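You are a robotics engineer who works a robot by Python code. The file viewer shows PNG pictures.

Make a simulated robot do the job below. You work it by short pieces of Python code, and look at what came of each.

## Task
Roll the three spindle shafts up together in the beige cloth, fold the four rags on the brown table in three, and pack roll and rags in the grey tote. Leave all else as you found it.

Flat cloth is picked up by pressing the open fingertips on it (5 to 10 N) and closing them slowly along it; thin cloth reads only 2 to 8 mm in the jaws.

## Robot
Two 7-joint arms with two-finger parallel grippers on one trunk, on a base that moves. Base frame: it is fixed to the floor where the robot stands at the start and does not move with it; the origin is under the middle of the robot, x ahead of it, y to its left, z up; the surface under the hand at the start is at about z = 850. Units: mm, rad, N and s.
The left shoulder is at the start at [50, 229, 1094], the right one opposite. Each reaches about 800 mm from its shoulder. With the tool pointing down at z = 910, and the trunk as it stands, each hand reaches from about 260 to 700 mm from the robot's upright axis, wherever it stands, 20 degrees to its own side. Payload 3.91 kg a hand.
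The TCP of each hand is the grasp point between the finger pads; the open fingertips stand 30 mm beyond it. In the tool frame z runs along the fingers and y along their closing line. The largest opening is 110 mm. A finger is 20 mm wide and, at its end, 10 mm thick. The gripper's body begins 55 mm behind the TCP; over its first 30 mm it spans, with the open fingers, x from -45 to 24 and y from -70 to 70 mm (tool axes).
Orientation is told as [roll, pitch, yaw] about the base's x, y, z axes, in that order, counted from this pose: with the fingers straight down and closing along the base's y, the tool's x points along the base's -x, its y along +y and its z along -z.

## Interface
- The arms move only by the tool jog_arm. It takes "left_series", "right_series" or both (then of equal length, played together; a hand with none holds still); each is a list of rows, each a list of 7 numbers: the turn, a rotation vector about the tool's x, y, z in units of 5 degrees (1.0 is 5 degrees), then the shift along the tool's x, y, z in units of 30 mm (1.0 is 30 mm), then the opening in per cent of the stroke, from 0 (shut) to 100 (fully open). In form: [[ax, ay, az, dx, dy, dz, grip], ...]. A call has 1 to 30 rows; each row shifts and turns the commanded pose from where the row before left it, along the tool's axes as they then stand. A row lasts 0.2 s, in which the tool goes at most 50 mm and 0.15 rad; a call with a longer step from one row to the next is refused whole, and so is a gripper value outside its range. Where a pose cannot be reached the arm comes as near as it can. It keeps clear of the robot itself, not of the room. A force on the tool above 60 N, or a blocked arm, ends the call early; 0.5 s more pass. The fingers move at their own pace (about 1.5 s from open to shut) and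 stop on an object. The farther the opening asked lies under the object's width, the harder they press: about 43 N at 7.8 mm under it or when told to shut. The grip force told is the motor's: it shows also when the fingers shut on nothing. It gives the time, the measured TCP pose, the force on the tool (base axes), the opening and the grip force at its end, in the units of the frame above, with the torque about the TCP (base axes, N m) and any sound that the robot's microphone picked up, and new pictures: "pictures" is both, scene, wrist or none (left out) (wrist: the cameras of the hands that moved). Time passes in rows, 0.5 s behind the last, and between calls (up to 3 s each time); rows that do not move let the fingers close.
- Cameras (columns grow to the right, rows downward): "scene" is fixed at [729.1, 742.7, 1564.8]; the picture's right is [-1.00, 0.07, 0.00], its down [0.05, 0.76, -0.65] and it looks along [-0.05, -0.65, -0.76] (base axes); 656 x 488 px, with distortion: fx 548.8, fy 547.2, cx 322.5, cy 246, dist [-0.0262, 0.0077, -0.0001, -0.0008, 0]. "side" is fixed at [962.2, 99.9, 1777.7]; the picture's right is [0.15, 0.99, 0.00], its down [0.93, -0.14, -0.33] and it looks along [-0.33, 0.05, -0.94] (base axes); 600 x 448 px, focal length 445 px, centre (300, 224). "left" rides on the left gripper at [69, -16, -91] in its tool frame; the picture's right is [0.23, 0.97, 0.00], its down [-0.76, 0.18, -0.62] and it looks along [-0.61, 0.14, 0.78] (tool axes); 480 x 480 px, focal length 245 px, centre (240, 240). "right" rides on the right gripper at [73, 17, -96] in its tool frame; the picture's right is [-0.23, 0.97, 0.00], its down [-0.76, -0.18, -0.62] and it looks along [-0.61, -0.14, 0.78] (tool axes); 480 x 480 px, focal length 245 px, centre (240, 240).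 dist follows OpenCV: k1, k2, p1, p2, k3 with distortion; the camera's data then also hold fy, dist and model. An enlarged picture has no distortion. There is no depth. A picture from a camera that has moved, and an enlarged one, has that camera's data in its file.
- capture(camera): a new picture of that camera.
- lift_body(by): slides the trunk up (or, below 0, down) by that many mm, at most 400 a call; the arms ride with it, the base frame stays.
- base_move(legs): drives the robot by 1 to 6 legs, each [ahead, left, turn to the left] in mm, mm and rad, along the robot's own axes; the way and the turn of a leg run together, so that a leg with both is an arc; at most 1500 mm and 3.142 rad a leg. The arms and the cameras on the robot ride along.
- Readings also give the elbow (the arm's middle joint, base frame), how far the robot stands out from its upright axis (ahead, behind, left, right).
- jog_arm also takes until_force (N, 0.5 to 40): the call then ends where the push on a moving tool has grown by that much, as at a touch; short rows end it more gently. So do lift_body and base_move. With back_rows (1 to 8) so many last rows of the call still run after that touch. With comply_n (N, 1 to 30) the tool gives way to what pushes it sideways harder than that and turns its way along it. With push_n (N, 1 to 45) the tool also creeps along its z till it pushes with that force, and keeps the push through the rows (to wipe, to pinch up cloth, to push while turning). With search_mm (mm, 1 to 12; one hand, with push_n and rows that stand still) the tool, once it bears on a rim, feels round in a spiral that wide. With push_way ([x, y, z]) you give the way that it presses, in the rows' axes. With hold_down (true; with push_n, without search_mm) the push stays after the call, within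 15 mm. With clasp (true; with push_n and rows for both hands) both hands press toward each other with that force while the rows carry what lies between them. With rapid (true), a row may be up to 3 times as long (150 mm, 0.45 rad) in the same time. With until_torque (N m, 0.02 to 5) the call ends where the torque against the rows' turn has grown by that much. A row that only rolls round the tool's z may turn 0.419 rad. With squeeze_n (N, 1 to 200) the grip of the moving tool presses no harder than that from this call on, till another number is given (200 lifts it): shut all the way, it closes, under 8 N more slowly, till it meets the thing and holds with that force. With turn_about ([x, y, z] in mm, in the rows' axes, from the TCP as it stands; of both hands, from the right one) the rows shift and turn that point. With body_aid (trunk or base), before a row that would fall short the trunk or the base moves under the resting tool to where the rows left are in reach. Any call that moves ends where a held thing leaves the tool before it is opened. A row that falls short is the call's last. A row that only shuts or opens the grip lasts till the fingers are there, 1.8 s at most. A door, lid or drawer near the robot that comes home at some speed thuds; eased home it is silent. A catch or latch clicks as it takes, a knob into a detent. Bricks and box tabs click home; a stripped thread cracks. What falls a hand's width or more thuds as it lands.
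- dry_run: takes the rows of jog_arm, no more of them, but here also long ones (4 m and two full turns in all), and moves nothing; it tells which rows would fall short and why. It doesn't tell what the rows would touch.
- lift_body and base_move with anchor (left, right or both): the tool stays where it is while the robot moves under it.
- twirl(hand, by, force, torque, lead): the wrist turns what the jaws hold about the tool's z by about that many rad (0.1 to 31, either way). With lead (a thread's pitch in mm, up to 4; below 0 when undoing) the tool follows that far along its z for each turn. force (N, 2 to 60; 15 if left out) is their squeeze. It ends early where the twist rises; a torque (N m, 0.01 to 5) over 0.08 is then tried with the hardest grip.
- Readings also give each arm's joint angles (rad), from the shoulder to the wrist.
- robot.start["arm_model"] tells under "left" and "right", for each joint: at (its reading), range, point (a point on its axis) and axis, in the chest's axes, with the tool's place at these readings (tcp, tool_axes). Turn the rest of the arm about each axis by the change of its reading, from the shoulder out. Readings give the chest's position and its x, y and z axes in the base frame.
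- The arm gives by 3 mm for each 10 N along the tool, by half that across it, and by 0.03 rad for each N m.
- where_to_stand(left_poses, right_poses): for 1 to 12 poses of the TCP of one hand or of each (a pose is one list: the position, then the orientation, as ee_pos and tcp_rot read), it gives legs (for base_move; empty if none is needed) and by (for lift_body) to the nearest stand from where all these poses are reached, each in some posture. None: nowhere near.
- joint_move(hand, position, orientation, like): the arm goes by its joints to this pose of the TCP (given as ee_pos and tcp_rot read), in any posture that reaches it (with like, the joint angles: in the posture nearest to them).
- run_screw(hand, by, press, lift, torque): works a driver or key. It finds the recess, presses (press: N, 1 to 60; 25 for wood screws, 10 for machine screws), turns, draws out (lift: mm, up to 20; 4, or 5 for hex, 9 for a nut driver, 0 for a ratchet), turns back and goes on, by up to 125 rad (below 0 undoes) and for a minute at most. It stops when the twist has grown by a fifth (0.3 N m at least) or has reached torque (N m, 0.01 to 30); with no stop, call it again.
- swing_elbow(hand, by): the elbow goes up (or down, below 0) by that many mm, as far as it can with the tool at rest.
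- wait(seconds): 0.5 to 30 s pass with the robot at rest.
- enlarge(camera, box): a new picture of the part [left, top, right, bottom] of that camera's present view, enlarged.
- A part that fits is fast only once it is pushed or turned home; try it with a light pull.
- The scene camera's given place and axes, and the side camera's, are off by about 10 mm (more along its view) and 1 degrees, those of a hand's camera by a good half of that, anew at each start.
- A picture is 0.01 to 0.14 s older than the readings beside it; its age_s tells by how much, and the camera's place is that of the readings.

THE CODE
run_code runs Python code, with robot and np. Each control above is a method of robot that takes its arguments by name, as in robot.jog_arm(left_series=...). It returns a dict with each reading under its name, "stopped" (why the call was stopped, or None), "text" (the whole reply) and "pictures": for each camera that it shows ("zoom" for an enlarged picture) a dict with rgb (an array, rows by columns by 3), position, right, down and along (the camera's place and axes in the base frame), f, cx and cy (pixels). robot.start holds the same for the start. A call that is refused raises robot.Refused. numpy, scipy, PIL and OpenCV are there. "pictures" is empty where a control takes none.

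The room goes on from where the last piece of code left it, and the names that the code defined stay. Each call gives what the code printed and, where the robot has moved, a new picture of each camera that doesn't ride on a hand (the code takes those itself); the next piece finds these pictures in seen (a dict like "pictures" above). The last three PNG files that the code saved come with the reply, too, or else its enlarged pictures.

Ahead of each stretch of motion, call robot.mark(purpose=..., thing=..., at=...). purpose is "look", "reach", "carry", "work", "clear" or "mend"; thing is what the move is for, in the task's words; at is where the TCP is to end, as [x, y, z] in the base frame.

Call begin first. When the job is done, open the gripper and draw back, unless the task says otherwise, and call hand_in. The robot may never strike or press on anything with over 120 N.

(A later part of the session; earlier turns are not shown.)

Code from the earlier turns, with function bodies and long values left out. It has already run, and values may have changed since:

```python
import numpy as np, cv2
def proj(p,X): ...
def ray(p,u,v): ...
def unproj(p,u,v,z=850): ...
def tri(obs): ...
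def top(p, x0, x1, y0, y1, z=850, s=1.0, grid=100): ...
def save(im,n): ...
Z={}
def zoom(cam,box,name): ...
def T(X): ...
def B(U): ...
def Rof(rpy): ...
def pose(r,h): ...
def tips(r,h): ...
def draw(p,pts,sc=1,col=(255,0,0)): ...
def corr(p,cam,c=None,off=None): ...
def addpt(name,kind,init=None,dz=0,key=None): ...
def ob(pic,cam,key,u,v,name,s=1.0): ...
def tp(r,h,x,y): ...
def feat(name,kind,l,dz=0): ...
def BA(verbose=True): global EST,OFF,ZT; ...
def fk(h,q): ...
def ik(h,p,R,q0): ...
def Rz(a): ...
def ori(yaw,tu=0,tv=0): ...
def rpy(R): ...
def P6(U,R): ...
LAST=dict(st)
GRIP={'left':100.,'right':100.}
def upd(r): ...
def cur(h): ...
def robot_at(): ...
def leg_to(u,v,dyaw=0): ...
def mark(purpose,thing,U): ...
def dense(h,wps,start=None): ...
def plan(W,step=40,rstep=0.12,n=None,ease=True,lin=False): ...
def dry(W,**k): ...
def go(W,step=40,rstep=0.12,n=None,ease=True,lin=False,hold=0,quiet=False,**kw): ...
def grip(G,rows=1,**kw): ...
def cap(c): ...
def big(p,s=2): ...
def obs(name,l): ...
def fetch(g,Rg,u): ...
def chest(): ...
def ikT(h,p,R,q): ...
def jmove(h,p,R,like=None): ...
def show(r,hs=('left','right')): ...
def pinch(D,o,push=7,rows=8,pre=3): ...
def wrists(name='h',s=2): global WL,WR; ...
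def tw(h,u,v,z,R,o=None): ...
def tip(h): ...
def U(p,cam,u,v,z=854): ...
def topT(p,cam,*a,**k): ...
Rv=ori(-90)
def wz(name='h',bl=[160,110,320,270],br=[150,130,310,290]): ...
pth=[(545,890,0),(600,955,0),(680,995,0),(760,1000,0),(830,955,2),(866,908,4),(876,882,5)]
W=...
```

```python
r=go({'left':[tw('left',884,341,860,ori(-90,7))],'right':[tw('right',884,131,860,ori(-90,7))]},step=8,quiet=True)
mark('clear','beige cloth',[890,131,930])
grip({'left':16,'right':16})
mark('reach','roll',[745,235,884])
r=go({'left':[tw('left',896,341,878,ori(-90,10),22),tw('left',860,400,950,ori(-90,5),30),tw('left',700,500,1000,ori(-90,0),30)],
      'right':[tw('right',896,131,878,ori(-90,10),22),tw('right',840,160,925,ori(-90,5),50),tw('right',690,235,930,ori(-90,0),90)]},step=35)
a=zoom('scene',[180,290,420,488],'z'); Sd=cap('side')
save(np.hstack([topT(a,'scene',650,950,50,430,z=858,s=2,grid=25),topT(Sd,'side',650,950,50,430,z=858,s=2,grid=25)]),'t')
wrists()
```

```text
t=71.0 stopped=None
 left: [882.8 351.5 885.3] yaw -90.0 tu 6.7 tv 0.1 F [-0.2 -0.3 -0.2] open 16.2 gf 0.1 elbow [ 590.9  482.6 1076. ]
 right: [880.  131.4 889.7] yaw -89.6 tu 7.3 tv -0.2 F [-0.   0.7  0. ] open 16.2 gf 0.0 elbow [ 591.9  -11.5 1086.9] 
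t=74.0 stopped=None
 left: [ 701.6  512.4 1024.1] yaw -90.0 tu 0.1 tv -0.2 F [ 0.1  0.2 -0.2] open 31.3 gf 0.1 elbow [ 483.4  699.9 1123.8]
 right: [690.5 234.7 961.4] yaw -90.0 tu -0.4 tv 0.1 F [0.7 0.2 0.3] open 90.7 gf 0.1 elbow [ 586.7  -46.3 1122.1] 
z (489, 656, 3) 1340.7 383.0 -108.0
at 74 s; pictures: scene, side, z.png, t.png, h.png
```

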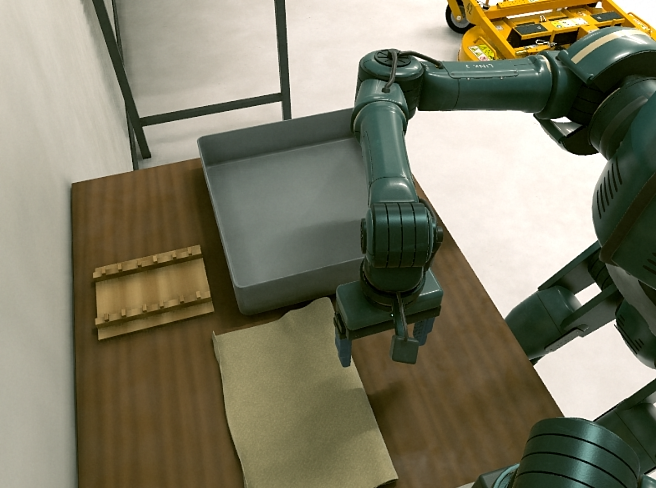

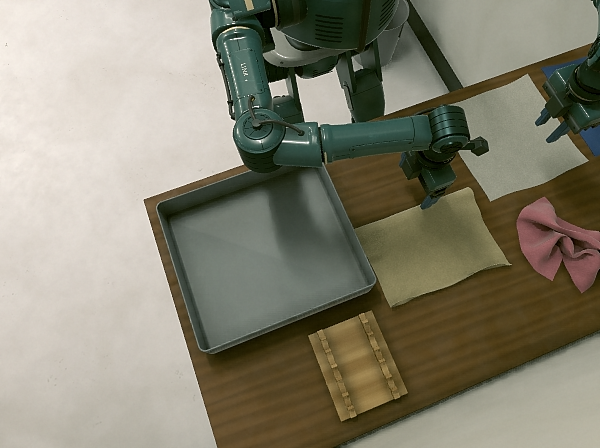

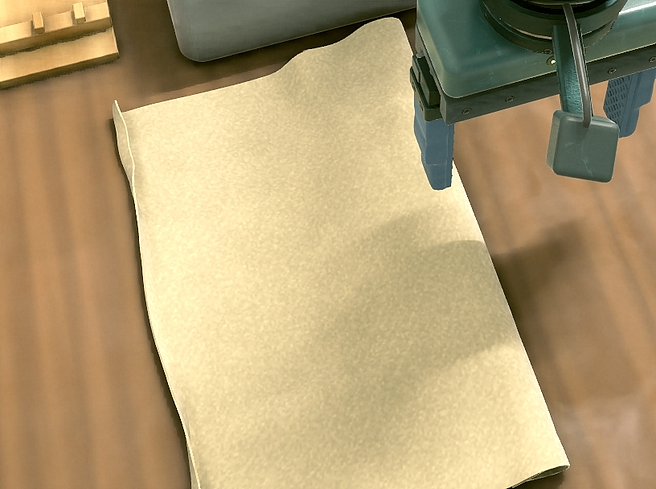

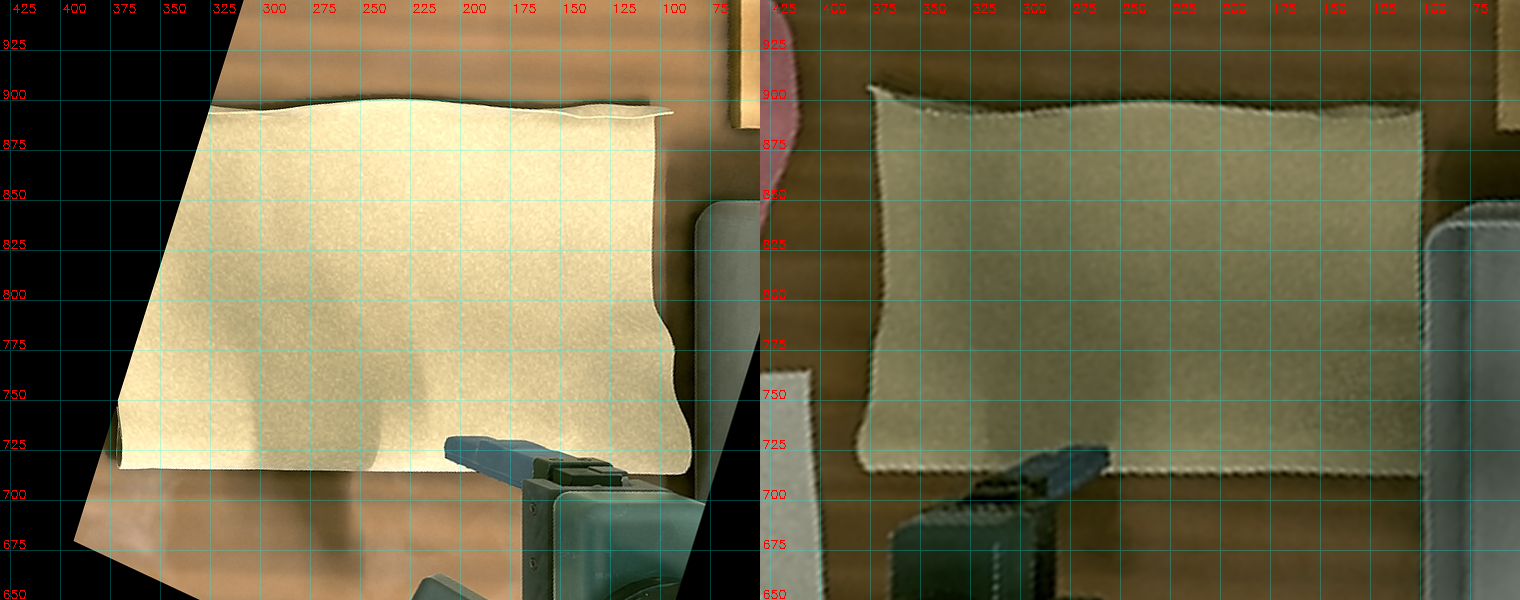

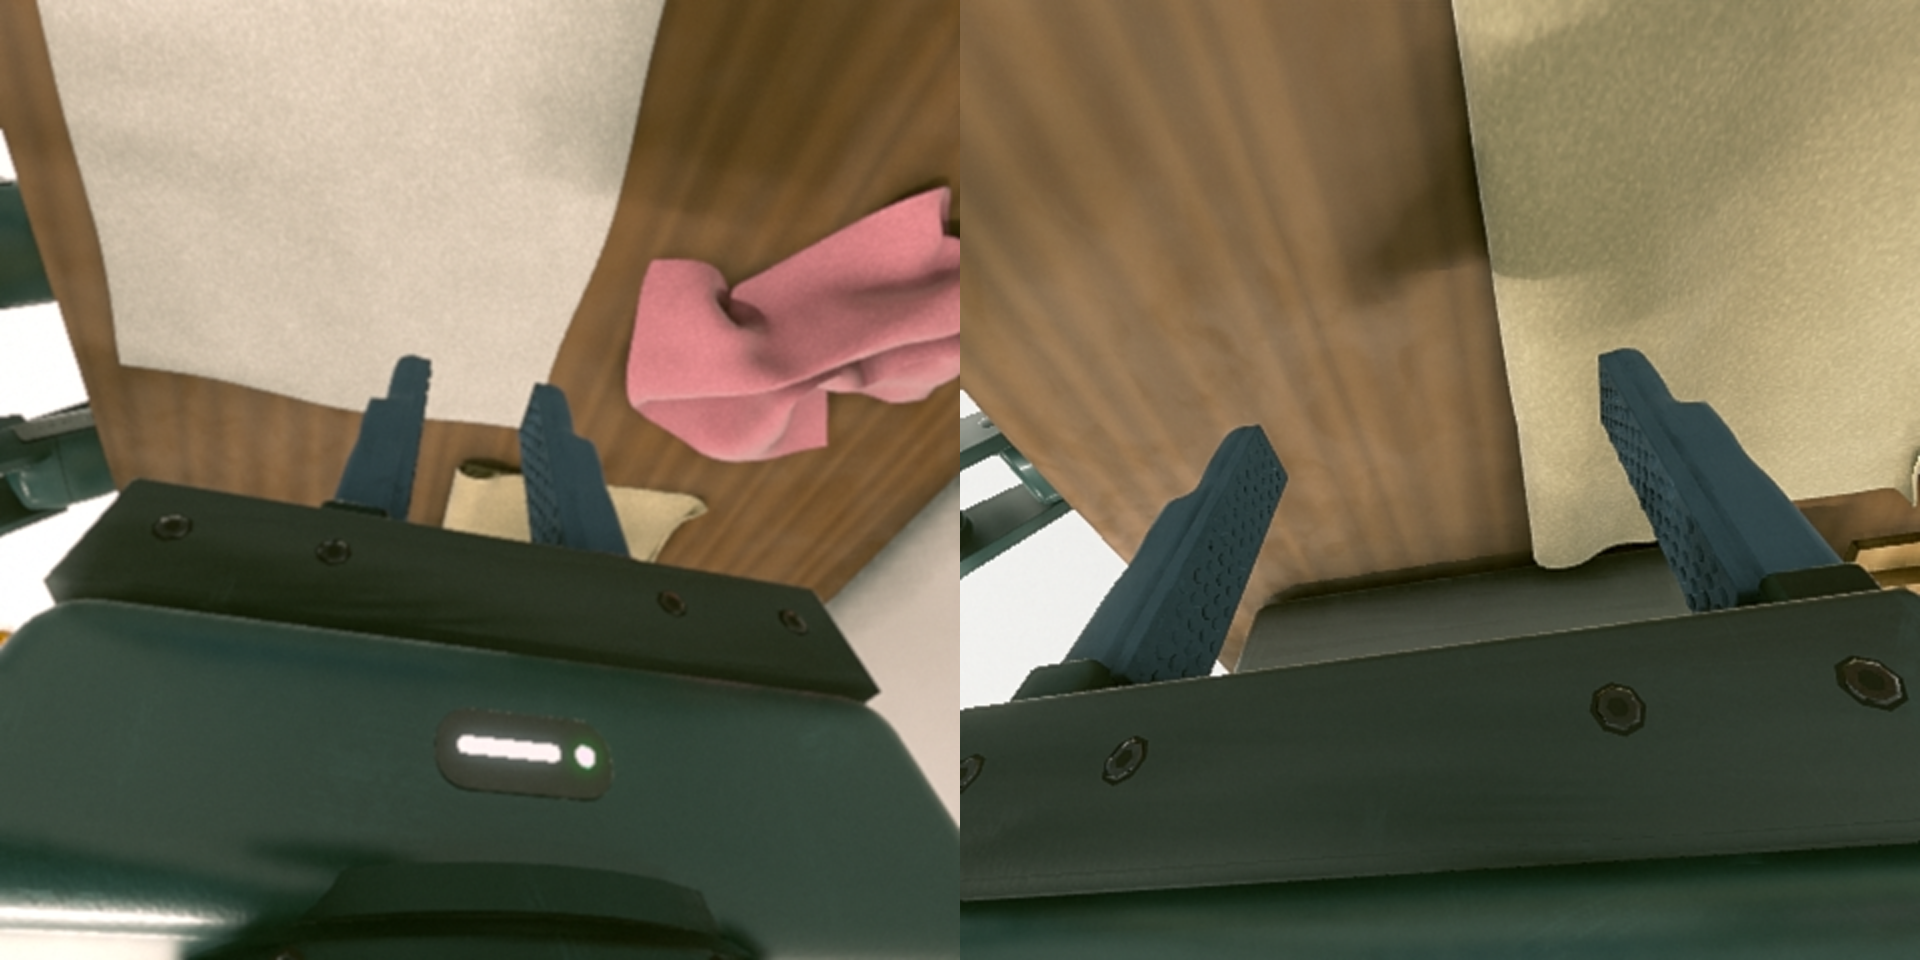

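```python
r=upd(robot.base_move(legs=[leg_to(296,236)])); print(robot_at())
r=go({'right':[tw('right',746,235,890,Rv,86),tw('right',746,235,866,Rv,86)]},step=25)
r=go({'right':[tw('right',746,235,853,Rv,86)]},step=4,ease=False,until_force=4)
mark('work','roll',[745,235,886])
r=grip({'right':48},rows=6)
WR=cap('right'); a=zoom('scene',[180,290,420,488],'z'); save(big(WR),'h')
```

```text
(array([296.8, 236.4]), np.float64(-0.15115383004339406))
t=77.2 stopped=None
 right: [745.3 235.6 896.7] yaw -90.1 tu 0.1 tv -0.0 F [0.1 0.4 0.4] open 85.9 gf 0.1 elbow [ 652.5  -50.2 1089.8] 
t=78.4 stopped=None
 right: [745.7 234.7 883.7] yaw -90.2 tu 0.2 tv -0.0 F [0.3 0.2 2.4] open 86.1 gf 0.1 elbow [ 652.3  -51.3 1083. ] 
t=80.7 stopped=None
 right: [745.8 234.5 883.7] yaw -90.0 tu 0.1 tv 0.0 F [-0.1  0.3  3. ] open 52.9 gf 25.2 elbow [ 652.3  -51.3 1083. ] 
z (489, 656, 3) 1340.7 383.0 -108.0
at 81 s; pictures: scene, side, z.png, h.png
```

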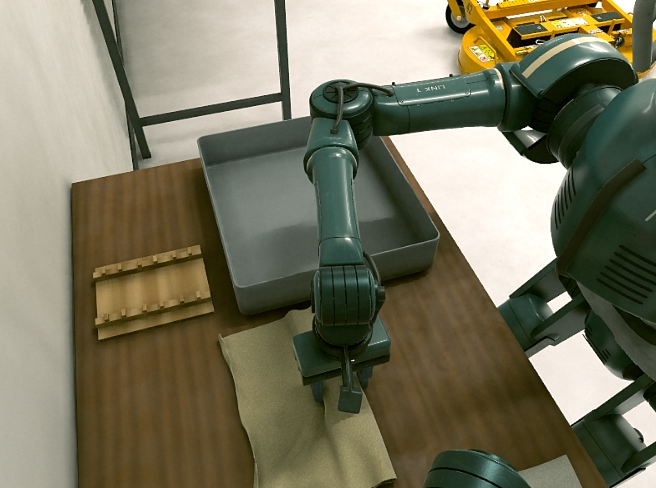

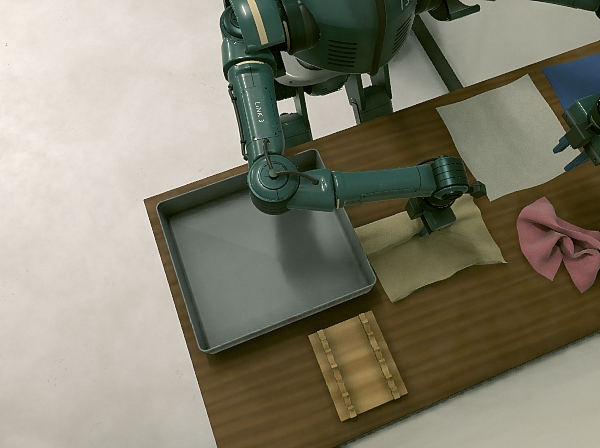

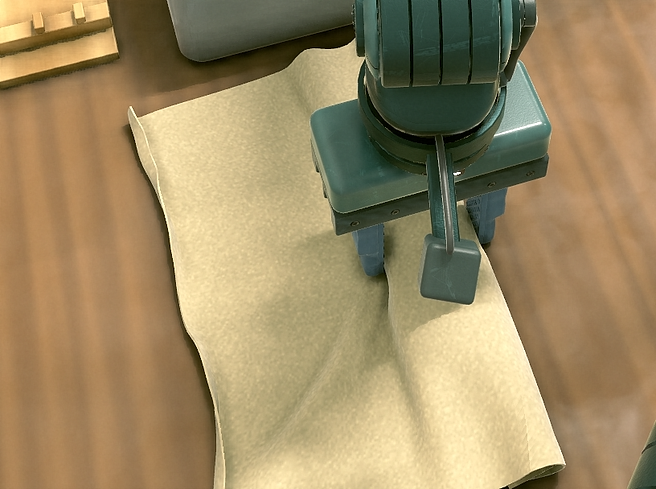

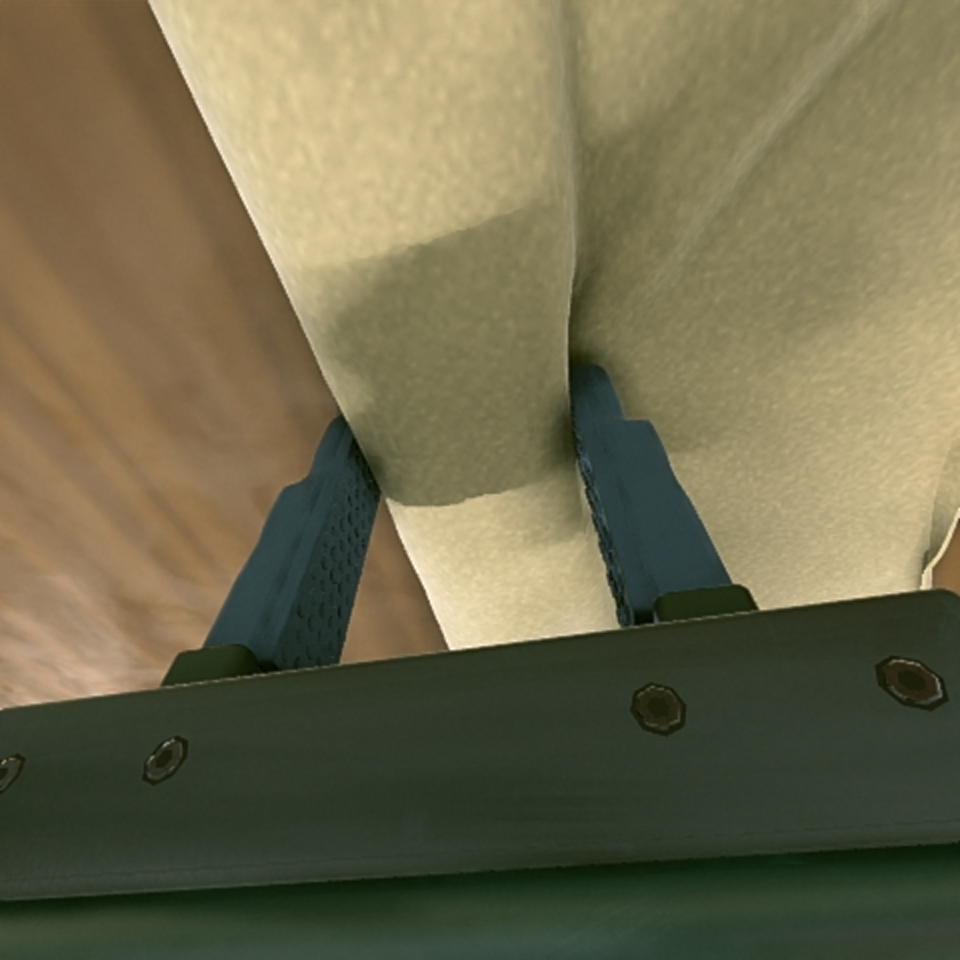

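```python
r=grip({'right':25},rows=2)
r=go({'right':[tw('right',746,235,874,Rv)]},step=3.5,ease=False,hold=2)
print(LAST['right_moment'])
WR=cap('right'); a=zoom('scene',[180,290,420,488],'z'); save(big(WR),'h')
```

```text
t=81.3 stopped=None
 right: [745.6 234.4 883.6] yaw -89.9 tu 0.3 tv 0.0 F [0.4 0.  3.2] open 52.7 gf 41.5 elbow [ 652.3  -51.3 1083. ] 
t=83.2 stopped=None
 right: [747.  234.7 902.8] yaw -89.9 tu -0.3 tv 0.2 F [ 0.5  0.2 -8. ] open 52.7 gf 41.5 elbow [ 652.4  -51.3 1091.9] 
[-0.03, 0.04, 0.0]
z (489, 656, 3) 1340.7 383.0 -108.0
at 83 s; pictures: scene, side, z.png, h.png
```

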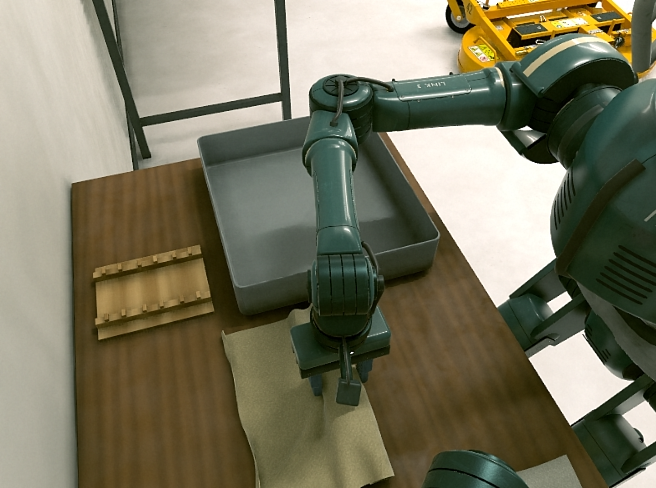

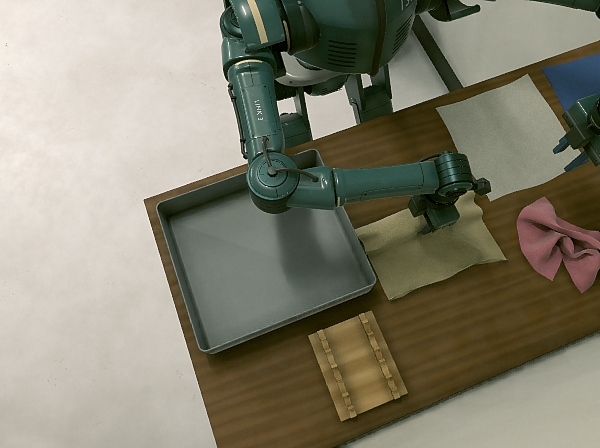

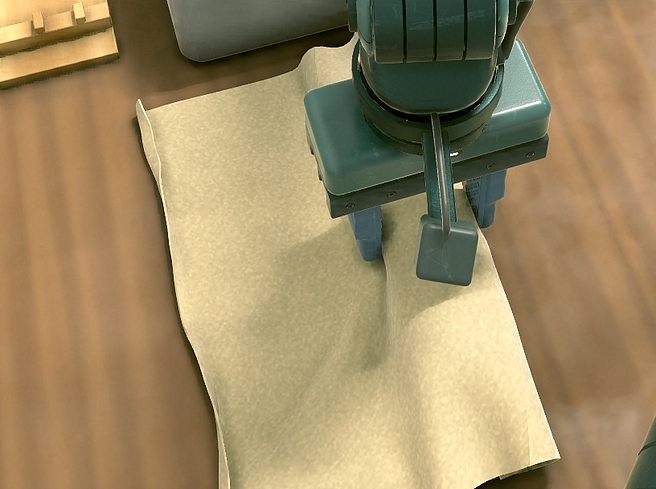

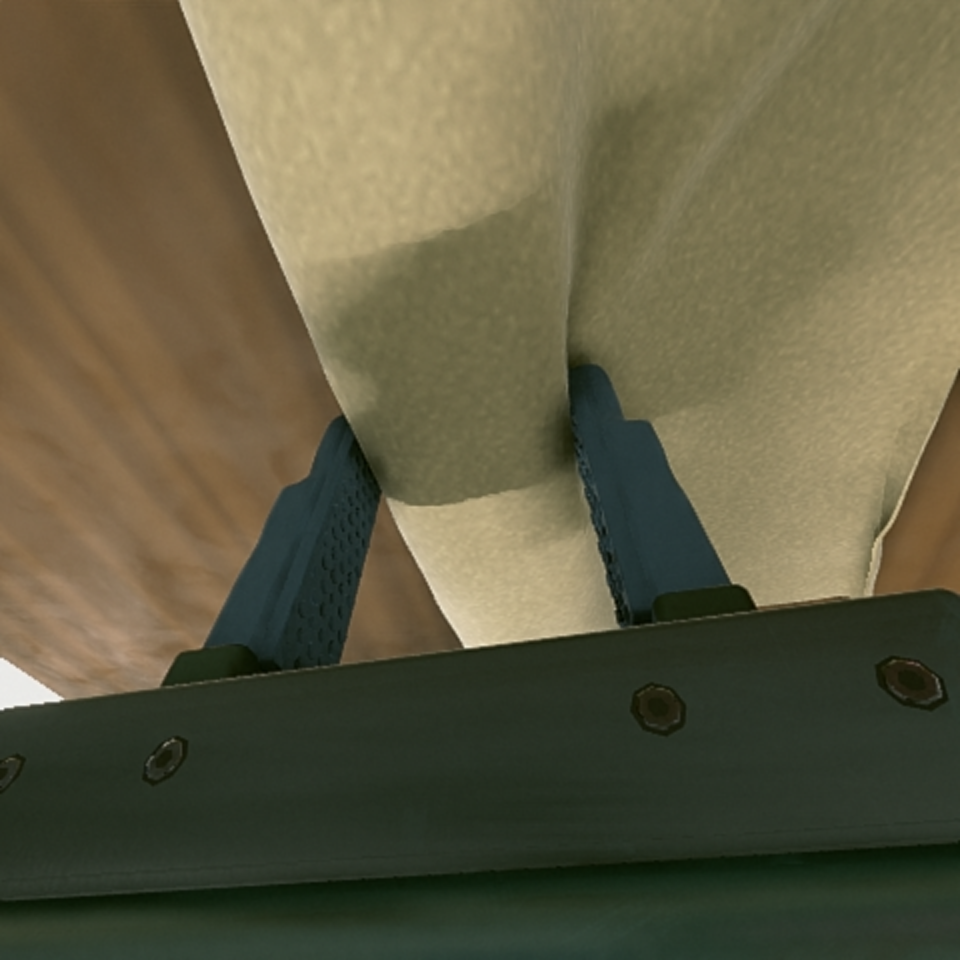

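```python
a=zoom('side',[340,170,520,305],'z')
c1=robot.enlarge(camera='left',box=[170,180,330,300])['pictures']['zoom']; save(big(c1),'h')
```

```text
z (448, 600, 3) 1476.1 -131.4 179.2
at 83 s; pictures: z.png, h.png
```

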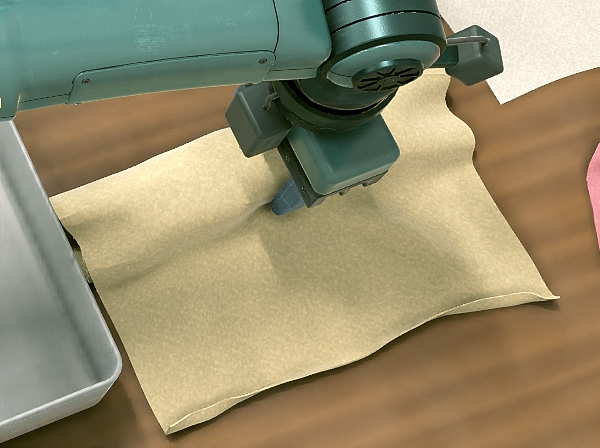

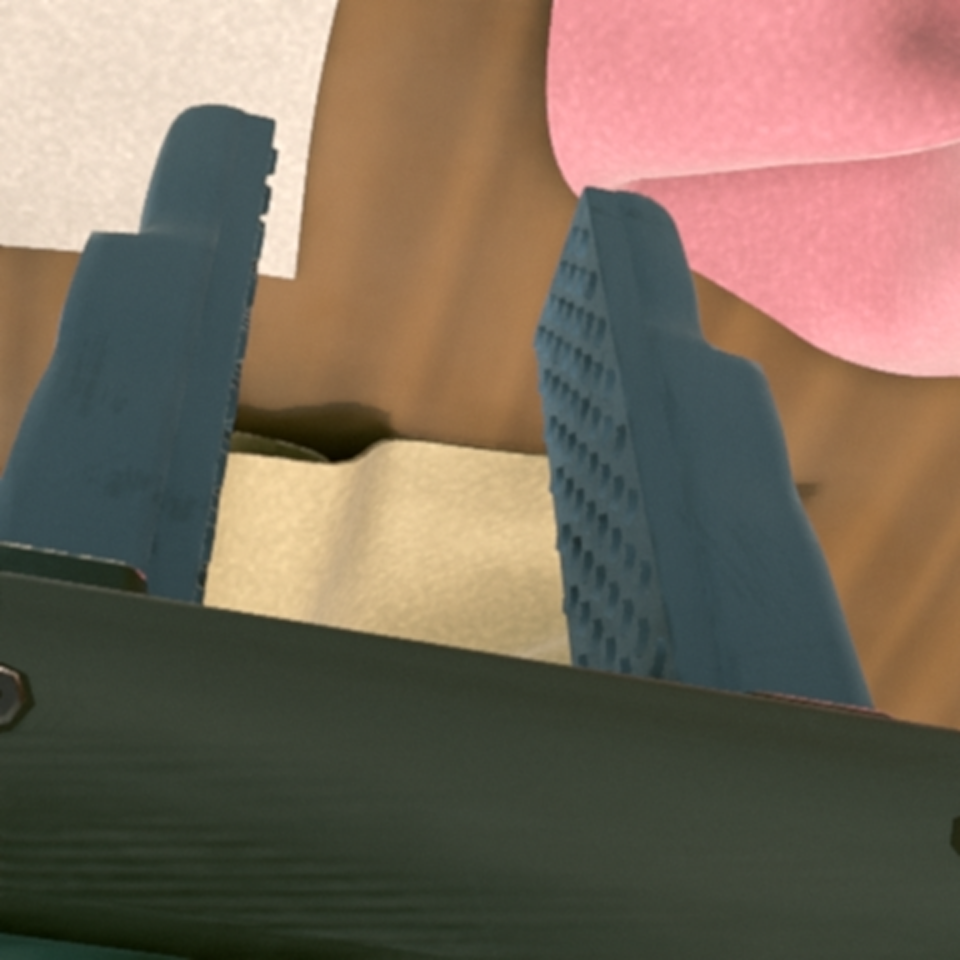

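```python
W0=WR
r=go({'right':[tw('right',756,235,915,Rv)]},step=10,hold=2)
print(LAST['right_moment'])
WR=cap('right'); a=zoom('scene',[180,270,420,488],'z'); save(np.hstack([big(W0),big(WR)]),'h')
```

```text
t=85.4 stopped=None
 right: [756.1 235.2 944.9] yaw -90.0 tu -0.3 tv 0.2 F [ 0.1  0.2 -8. ] open 52.7 gf 41.2 elbow [ 652.5  -46.2 1113.1] 
[-0.03, 0.01, 0.0]
z (489, 656, 3) 1218.3 377.9 -53.5
at 85 s; pictures: scene, side, z.png, h.png
```

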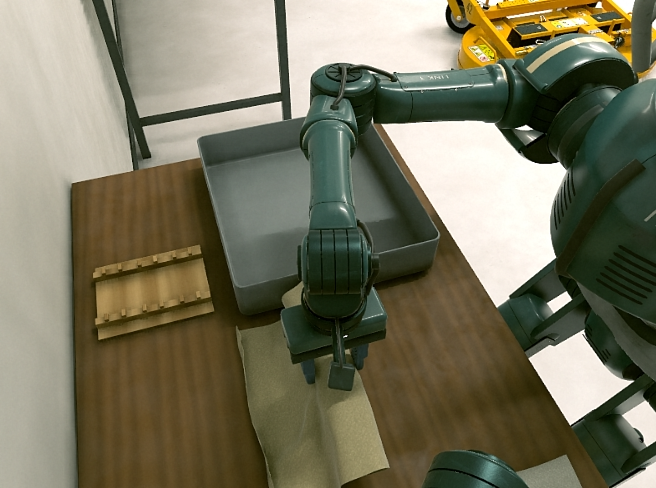

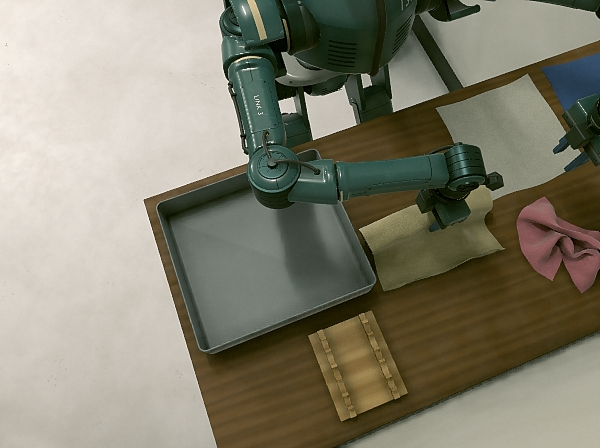

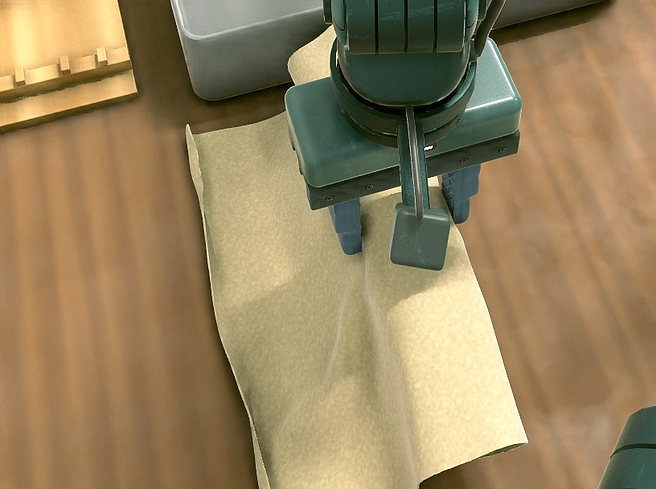

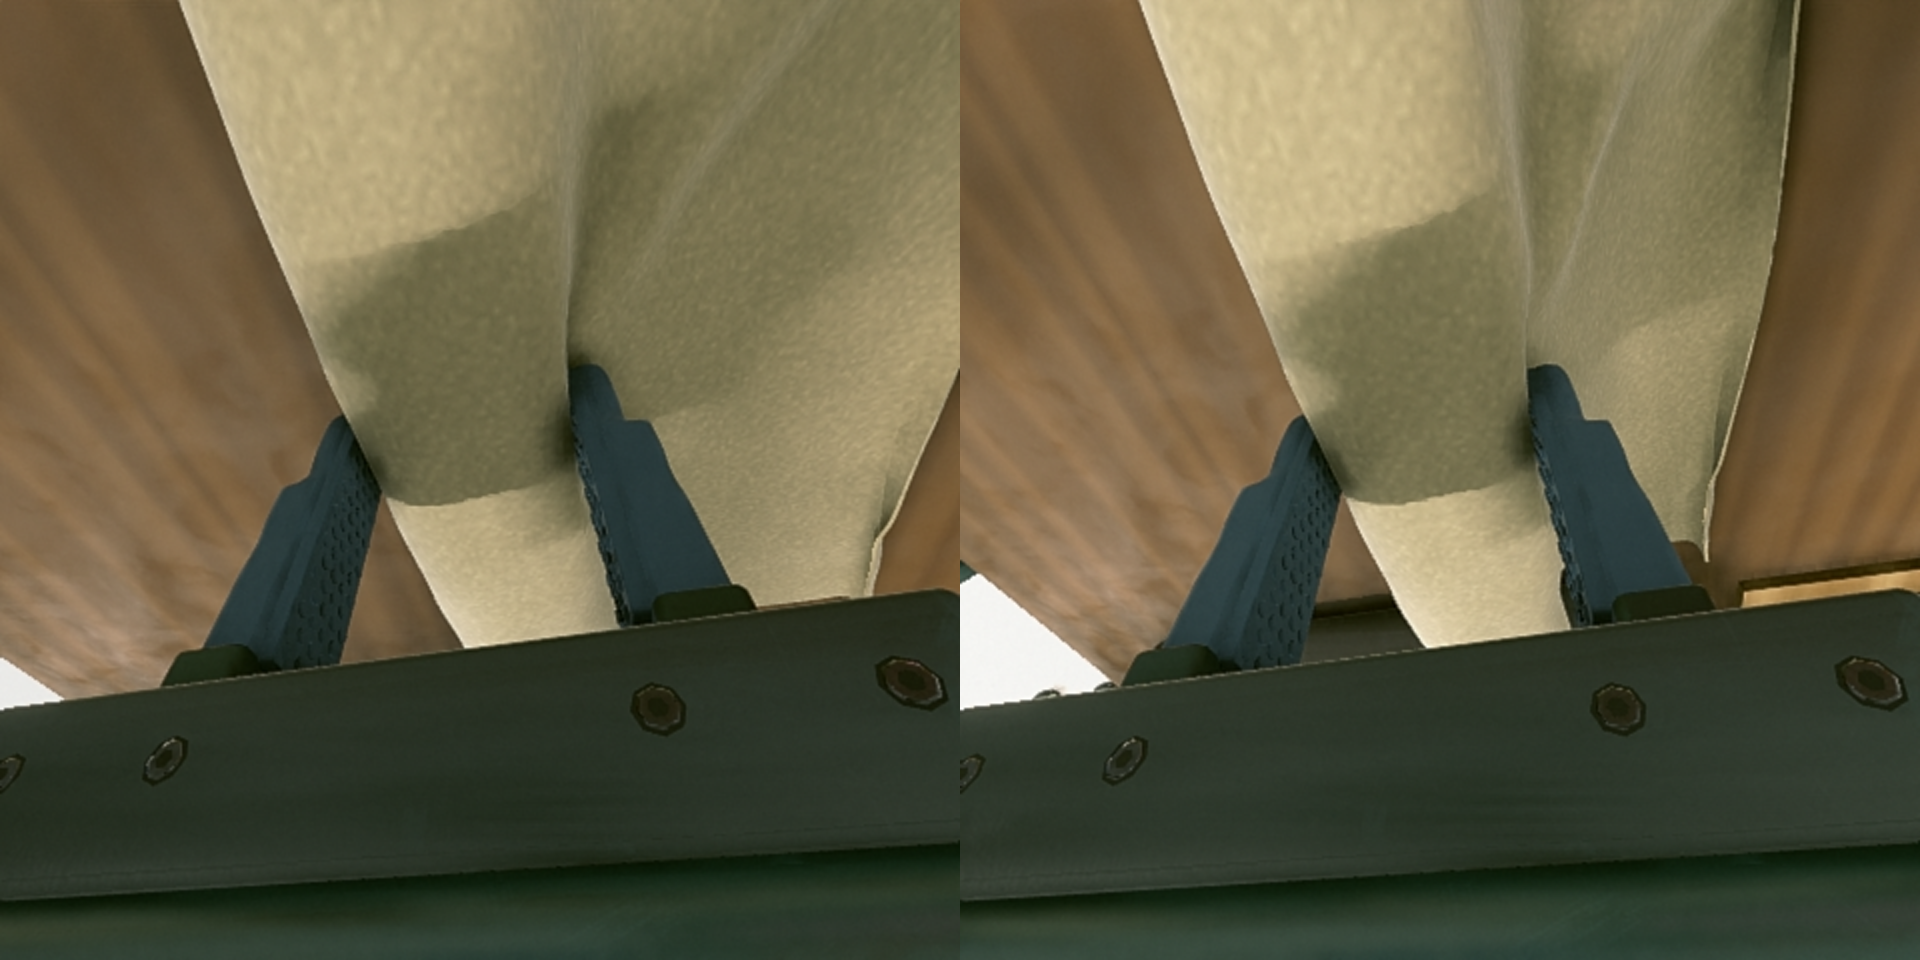

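```python
W={'right':[tw('right',757,237,960,Rv),tw('right',765,240,985,Rv),tw('right',790,241,968,Rv),tw('right',850,242,915,Rv),tw('right',893,242,868,ori(-90,1))]}
dry(W,step=14)
mark('work','roll',[897,242,884])
r=go(W,step=14)
WR=cap('right'); a=zoom('scene',[150,270,400,488],'z'); save(big(WR),'h')
```

```text
21 rows: every row is in reach
t=90.8 stopped=None
 right: [892.3 242.3 899. ] yaw -90.0 tu 1.0 tv -0.4 F [ 0.4  0.  -7.7] open 52.7 gf 41.8 elbow [ 654.4   55.  1092.1] 
z (489, 656, 3) 1217.3 433.9 -53.4
at 91 s; pictures: scene, side, z.png, h.png
```

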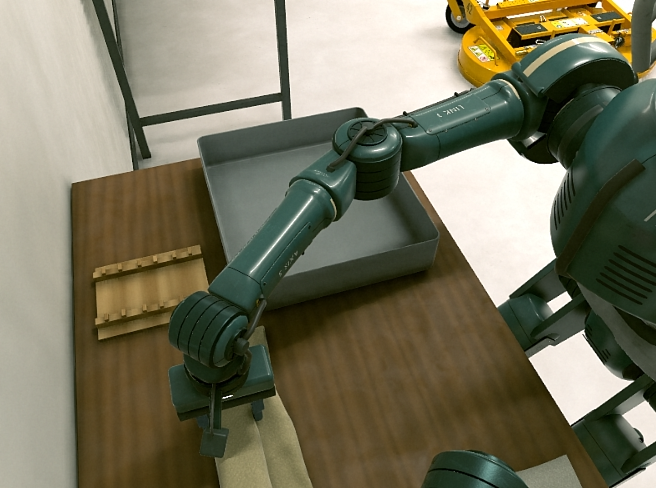

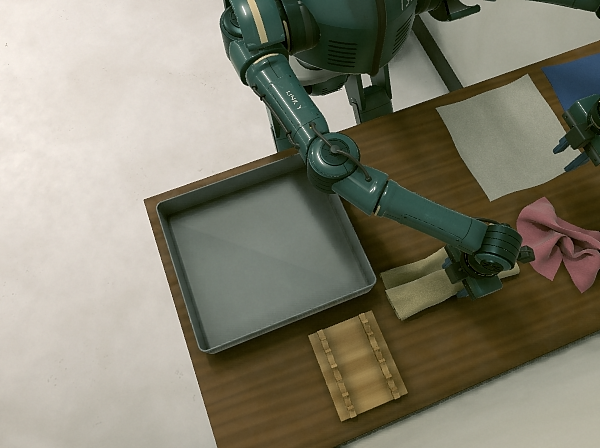

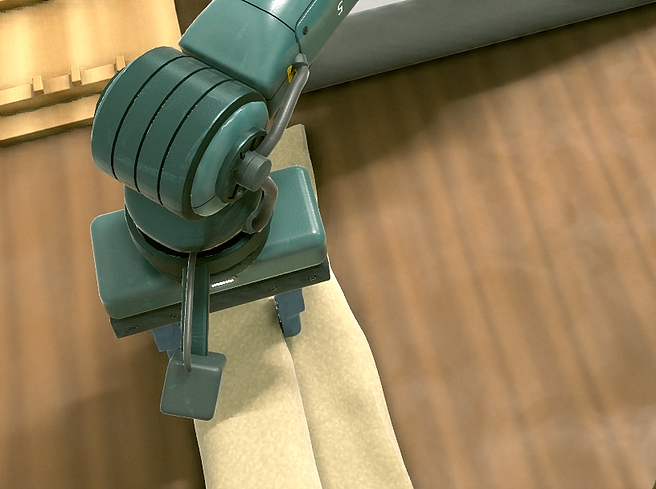

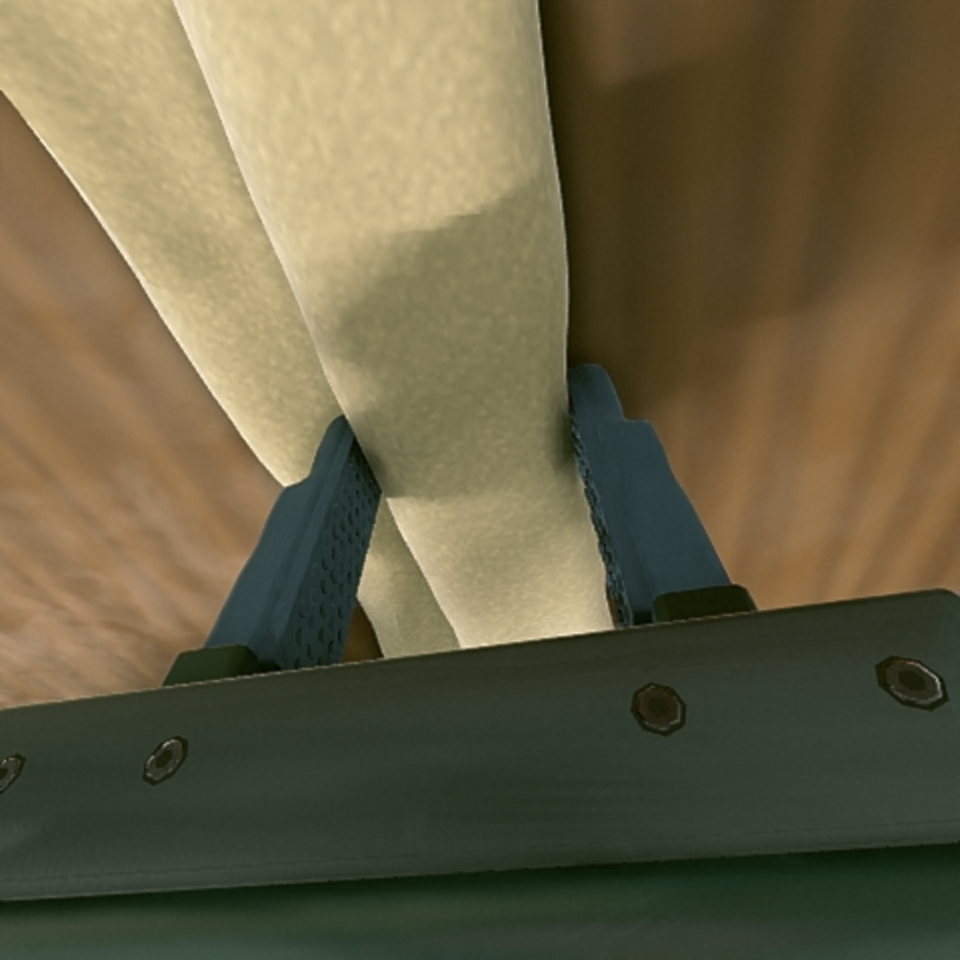

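```python
r=go({'right':[tw('right',897,242,850,ori(-90,1.5))]},step=3,ease=False,until_force=7)
mark('clear','roll',[897,242,920])
r=grip({'right':68},rows=3)
mark('reach','roll',[905,242,905])
W={'right':[tw('right',897,242,890,ori(-90,2),70),tw('right',900,242,905,ori(-45,6),90),tw('right',905,242,900,ori(0,10),108)]}
dry(W,step=30,rstep=.14)
r=go(W,step=30,rstep=.14)
WR=cap('right'); a=zoom('scene',[150,290,380,488],'z'); b=zoom('side',[370,215,540,345],'zz')
save(np.hstack([topT(a,'scene',770,970,60,430,z=858,s=2.5,grid=25),topT(b,'side',770,970,60,430,z=858,s=2.5,grid=25)]),'t'); save(big(WR),'h')
```

```text
t=93.0 stopped=stopped in row 7 (right hand): the force on the tool changed by as much as was asked; the commanded pose now lies on the row's line, as far along as the tool got
 right: [895.4 241.8 885.3] yaw -90.0 tu 1.6 tv -0.1 F [-0.5  0.3 -4.1] open 52.7 gf 42.0 elbow [ 654.5   55.1 1085. ] 
t=94.6 stopped=None
 right: [895.8 241.6 884.9] yaw -90.1 tu 1.6 tv -0.0 F [-0.2  0.5  2.5] open 67.5 gf 0.5 elbow [ 653.9   56.4 1084.8] 
16 rows: every row is in reach
t=98.3 stopped=None
 right: [899.8 241.6 927.9] yaw -0.1 tu 9.9 tv -0.0 F [-0.1  0.   0.4] open 108.3 gf 0.0 elbow [ 657.1   26.9 1110.9] 
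z (489, 656, 3) 1339.6 469.0 -107.9
zz (448, 600, 3) 1532.9 -234.2 31.0
at 98 s; pictures: scene, side, zz.png, t.png, h.png
```

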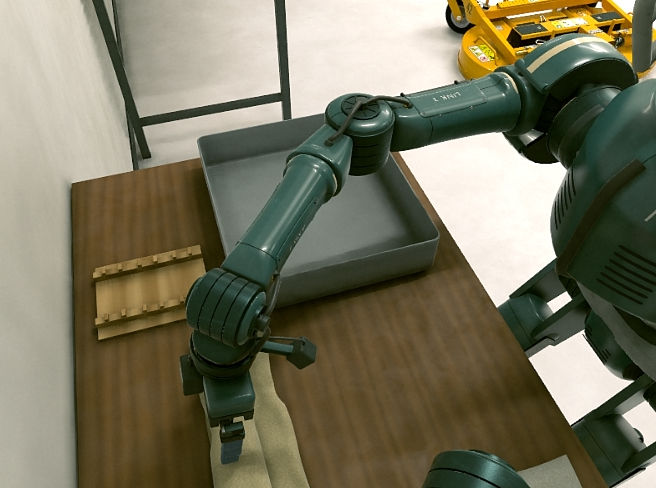

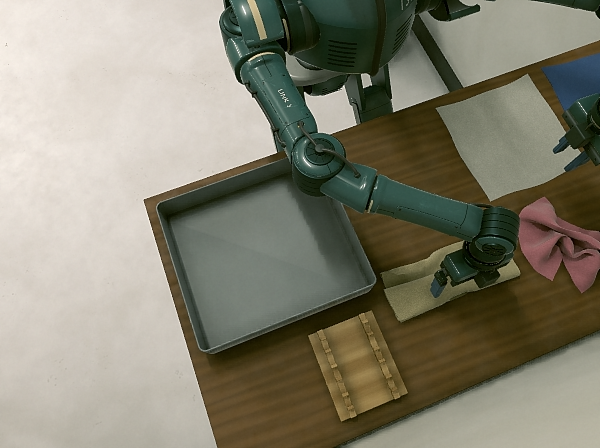

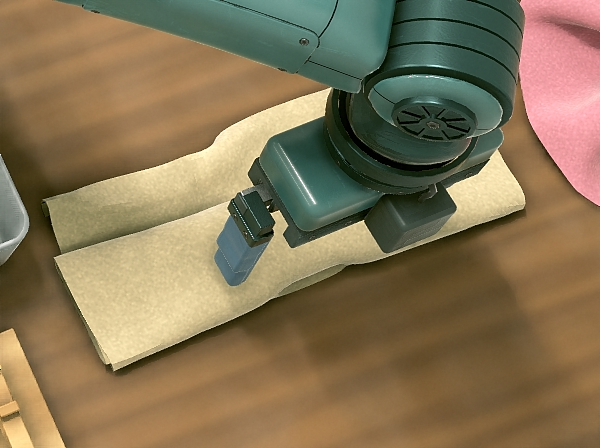

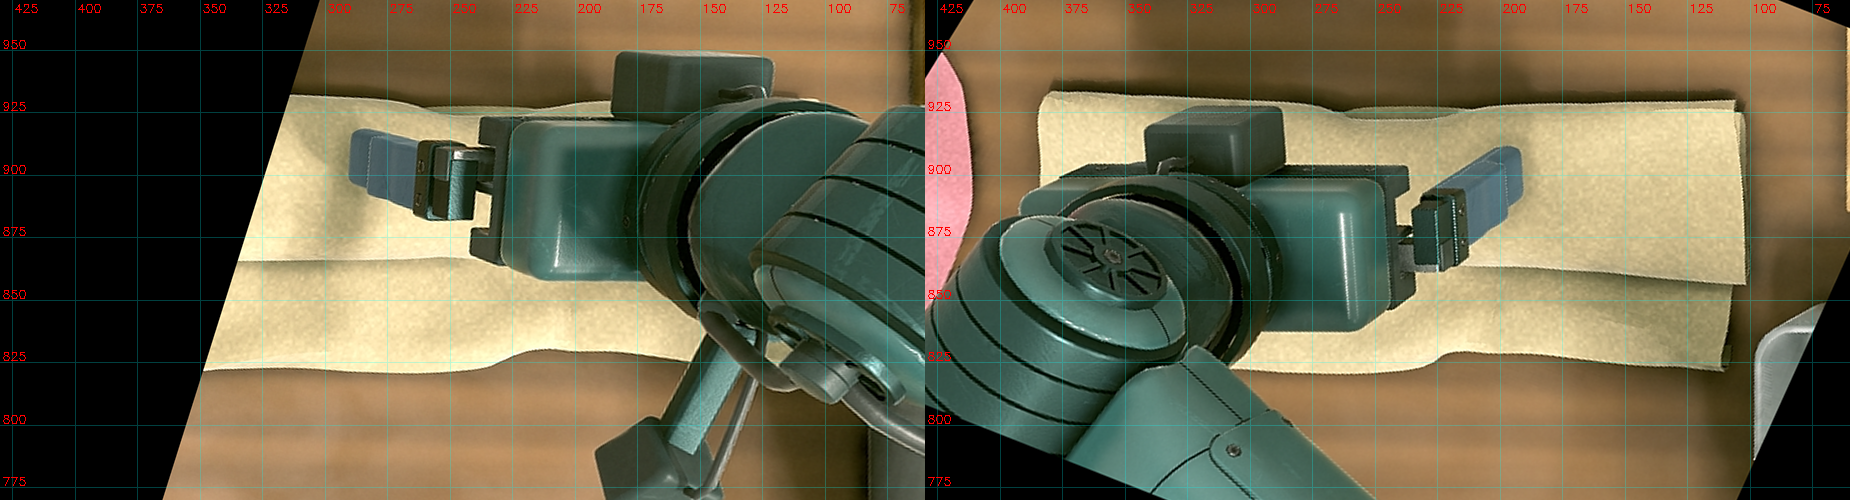

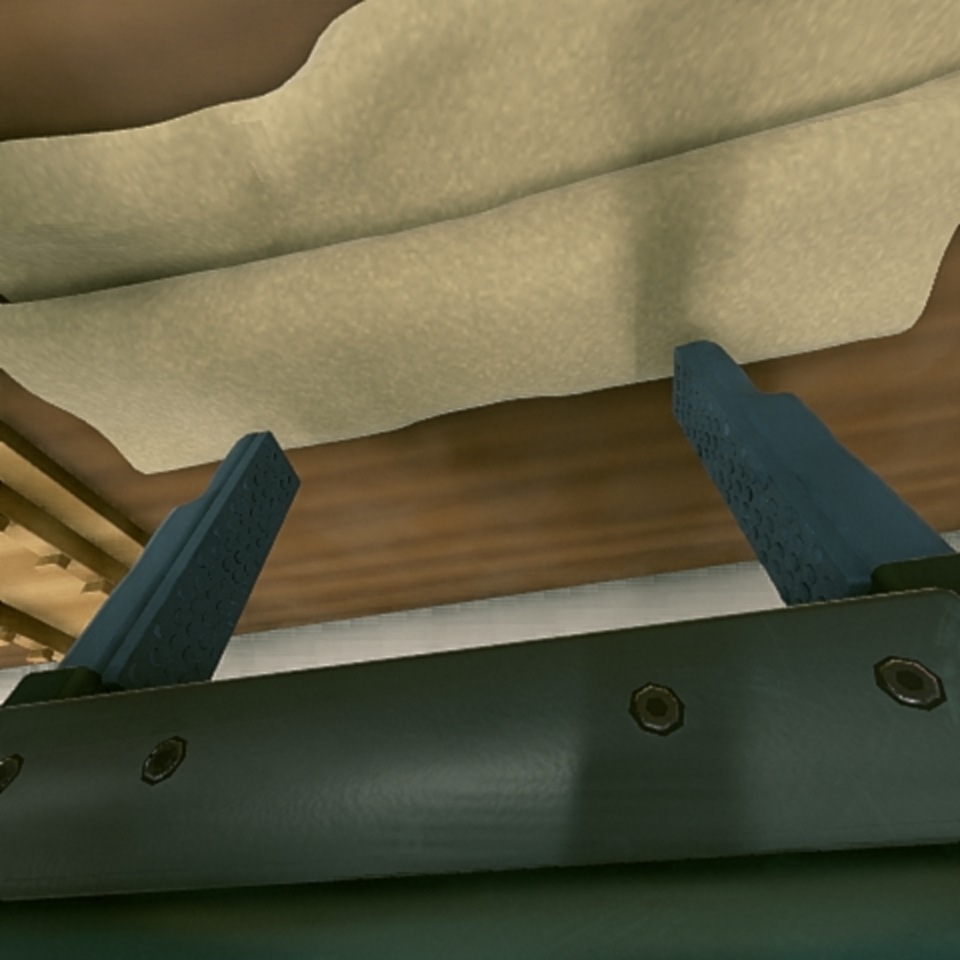

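```python
R5=ori(0,5)
r=go({'right':[tw('right',913,242,880,R5,108)]},step=12,quiet=True)
r=go({'right':[tw('right',914,242,866,R5,108)]},step=3,ease=False,until_force=2.5)
print(tip('right'))
mark('work','roll',[870,242,903])
def slide(h,d,n,push,**k):
    p,R=cur(h); dt=R.T@np.array(d,float)/n/30
    r=upd(robot.jog_arm(**{h+'_series':[[0,0,0,*[float(x) for x in dt],GRIP[h]]]*n},push_n=push,**k)); show(r,[h]); print(tip(h)); return r
slide('right',[-44,0,0],8,4)
def lookroll():
    global WR
    WR=cap('right'); a=zoom('scene',[150,290,380,488],'z'); b=zoom('side',[360,205,540,335],'zz')
    save(np.hstack([topT(a,'scene',760,960,60,430,z=858,s=2.5,grid=25),topT(b,'side',760,960,60,430,z=858,s=2.5,grid=25)]),'t'); save(big(WR),'h')
lookroll()
```

```text
t=100.8 stopped=stopped in row 5 (right hand): the force on the tool changed by as much as was asked; the commanded pose now lies on the row's line, as far along as the tool got
 right: [910.9 242.7 903.9] yaw -0.0 tu 5.1 tv -0.2 F [-0.1  0.3  1.7] open 108.3 gf 0.0 elbow [ 653.5   63.5 1096. ] 
[913.6 242.6 874. ]
t=102.8 stopped=None
 right: [866.8 242.3 903.5] yaw -0.1 tu 5.2 tv -0.0 F [1.3 0.9 6.1] open 108.3 gf 0.1 elbow [ 657.7   11.2 1098. ] 
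[869.5 242.2 873.6]
z (489, 656, 3) 1339.6 469.0 -107.9
zz (448, 600, 3) 1482.7 -200.0 70.7
at 103 s; pictures: scene, side, zz.png, t.png, h.png
```

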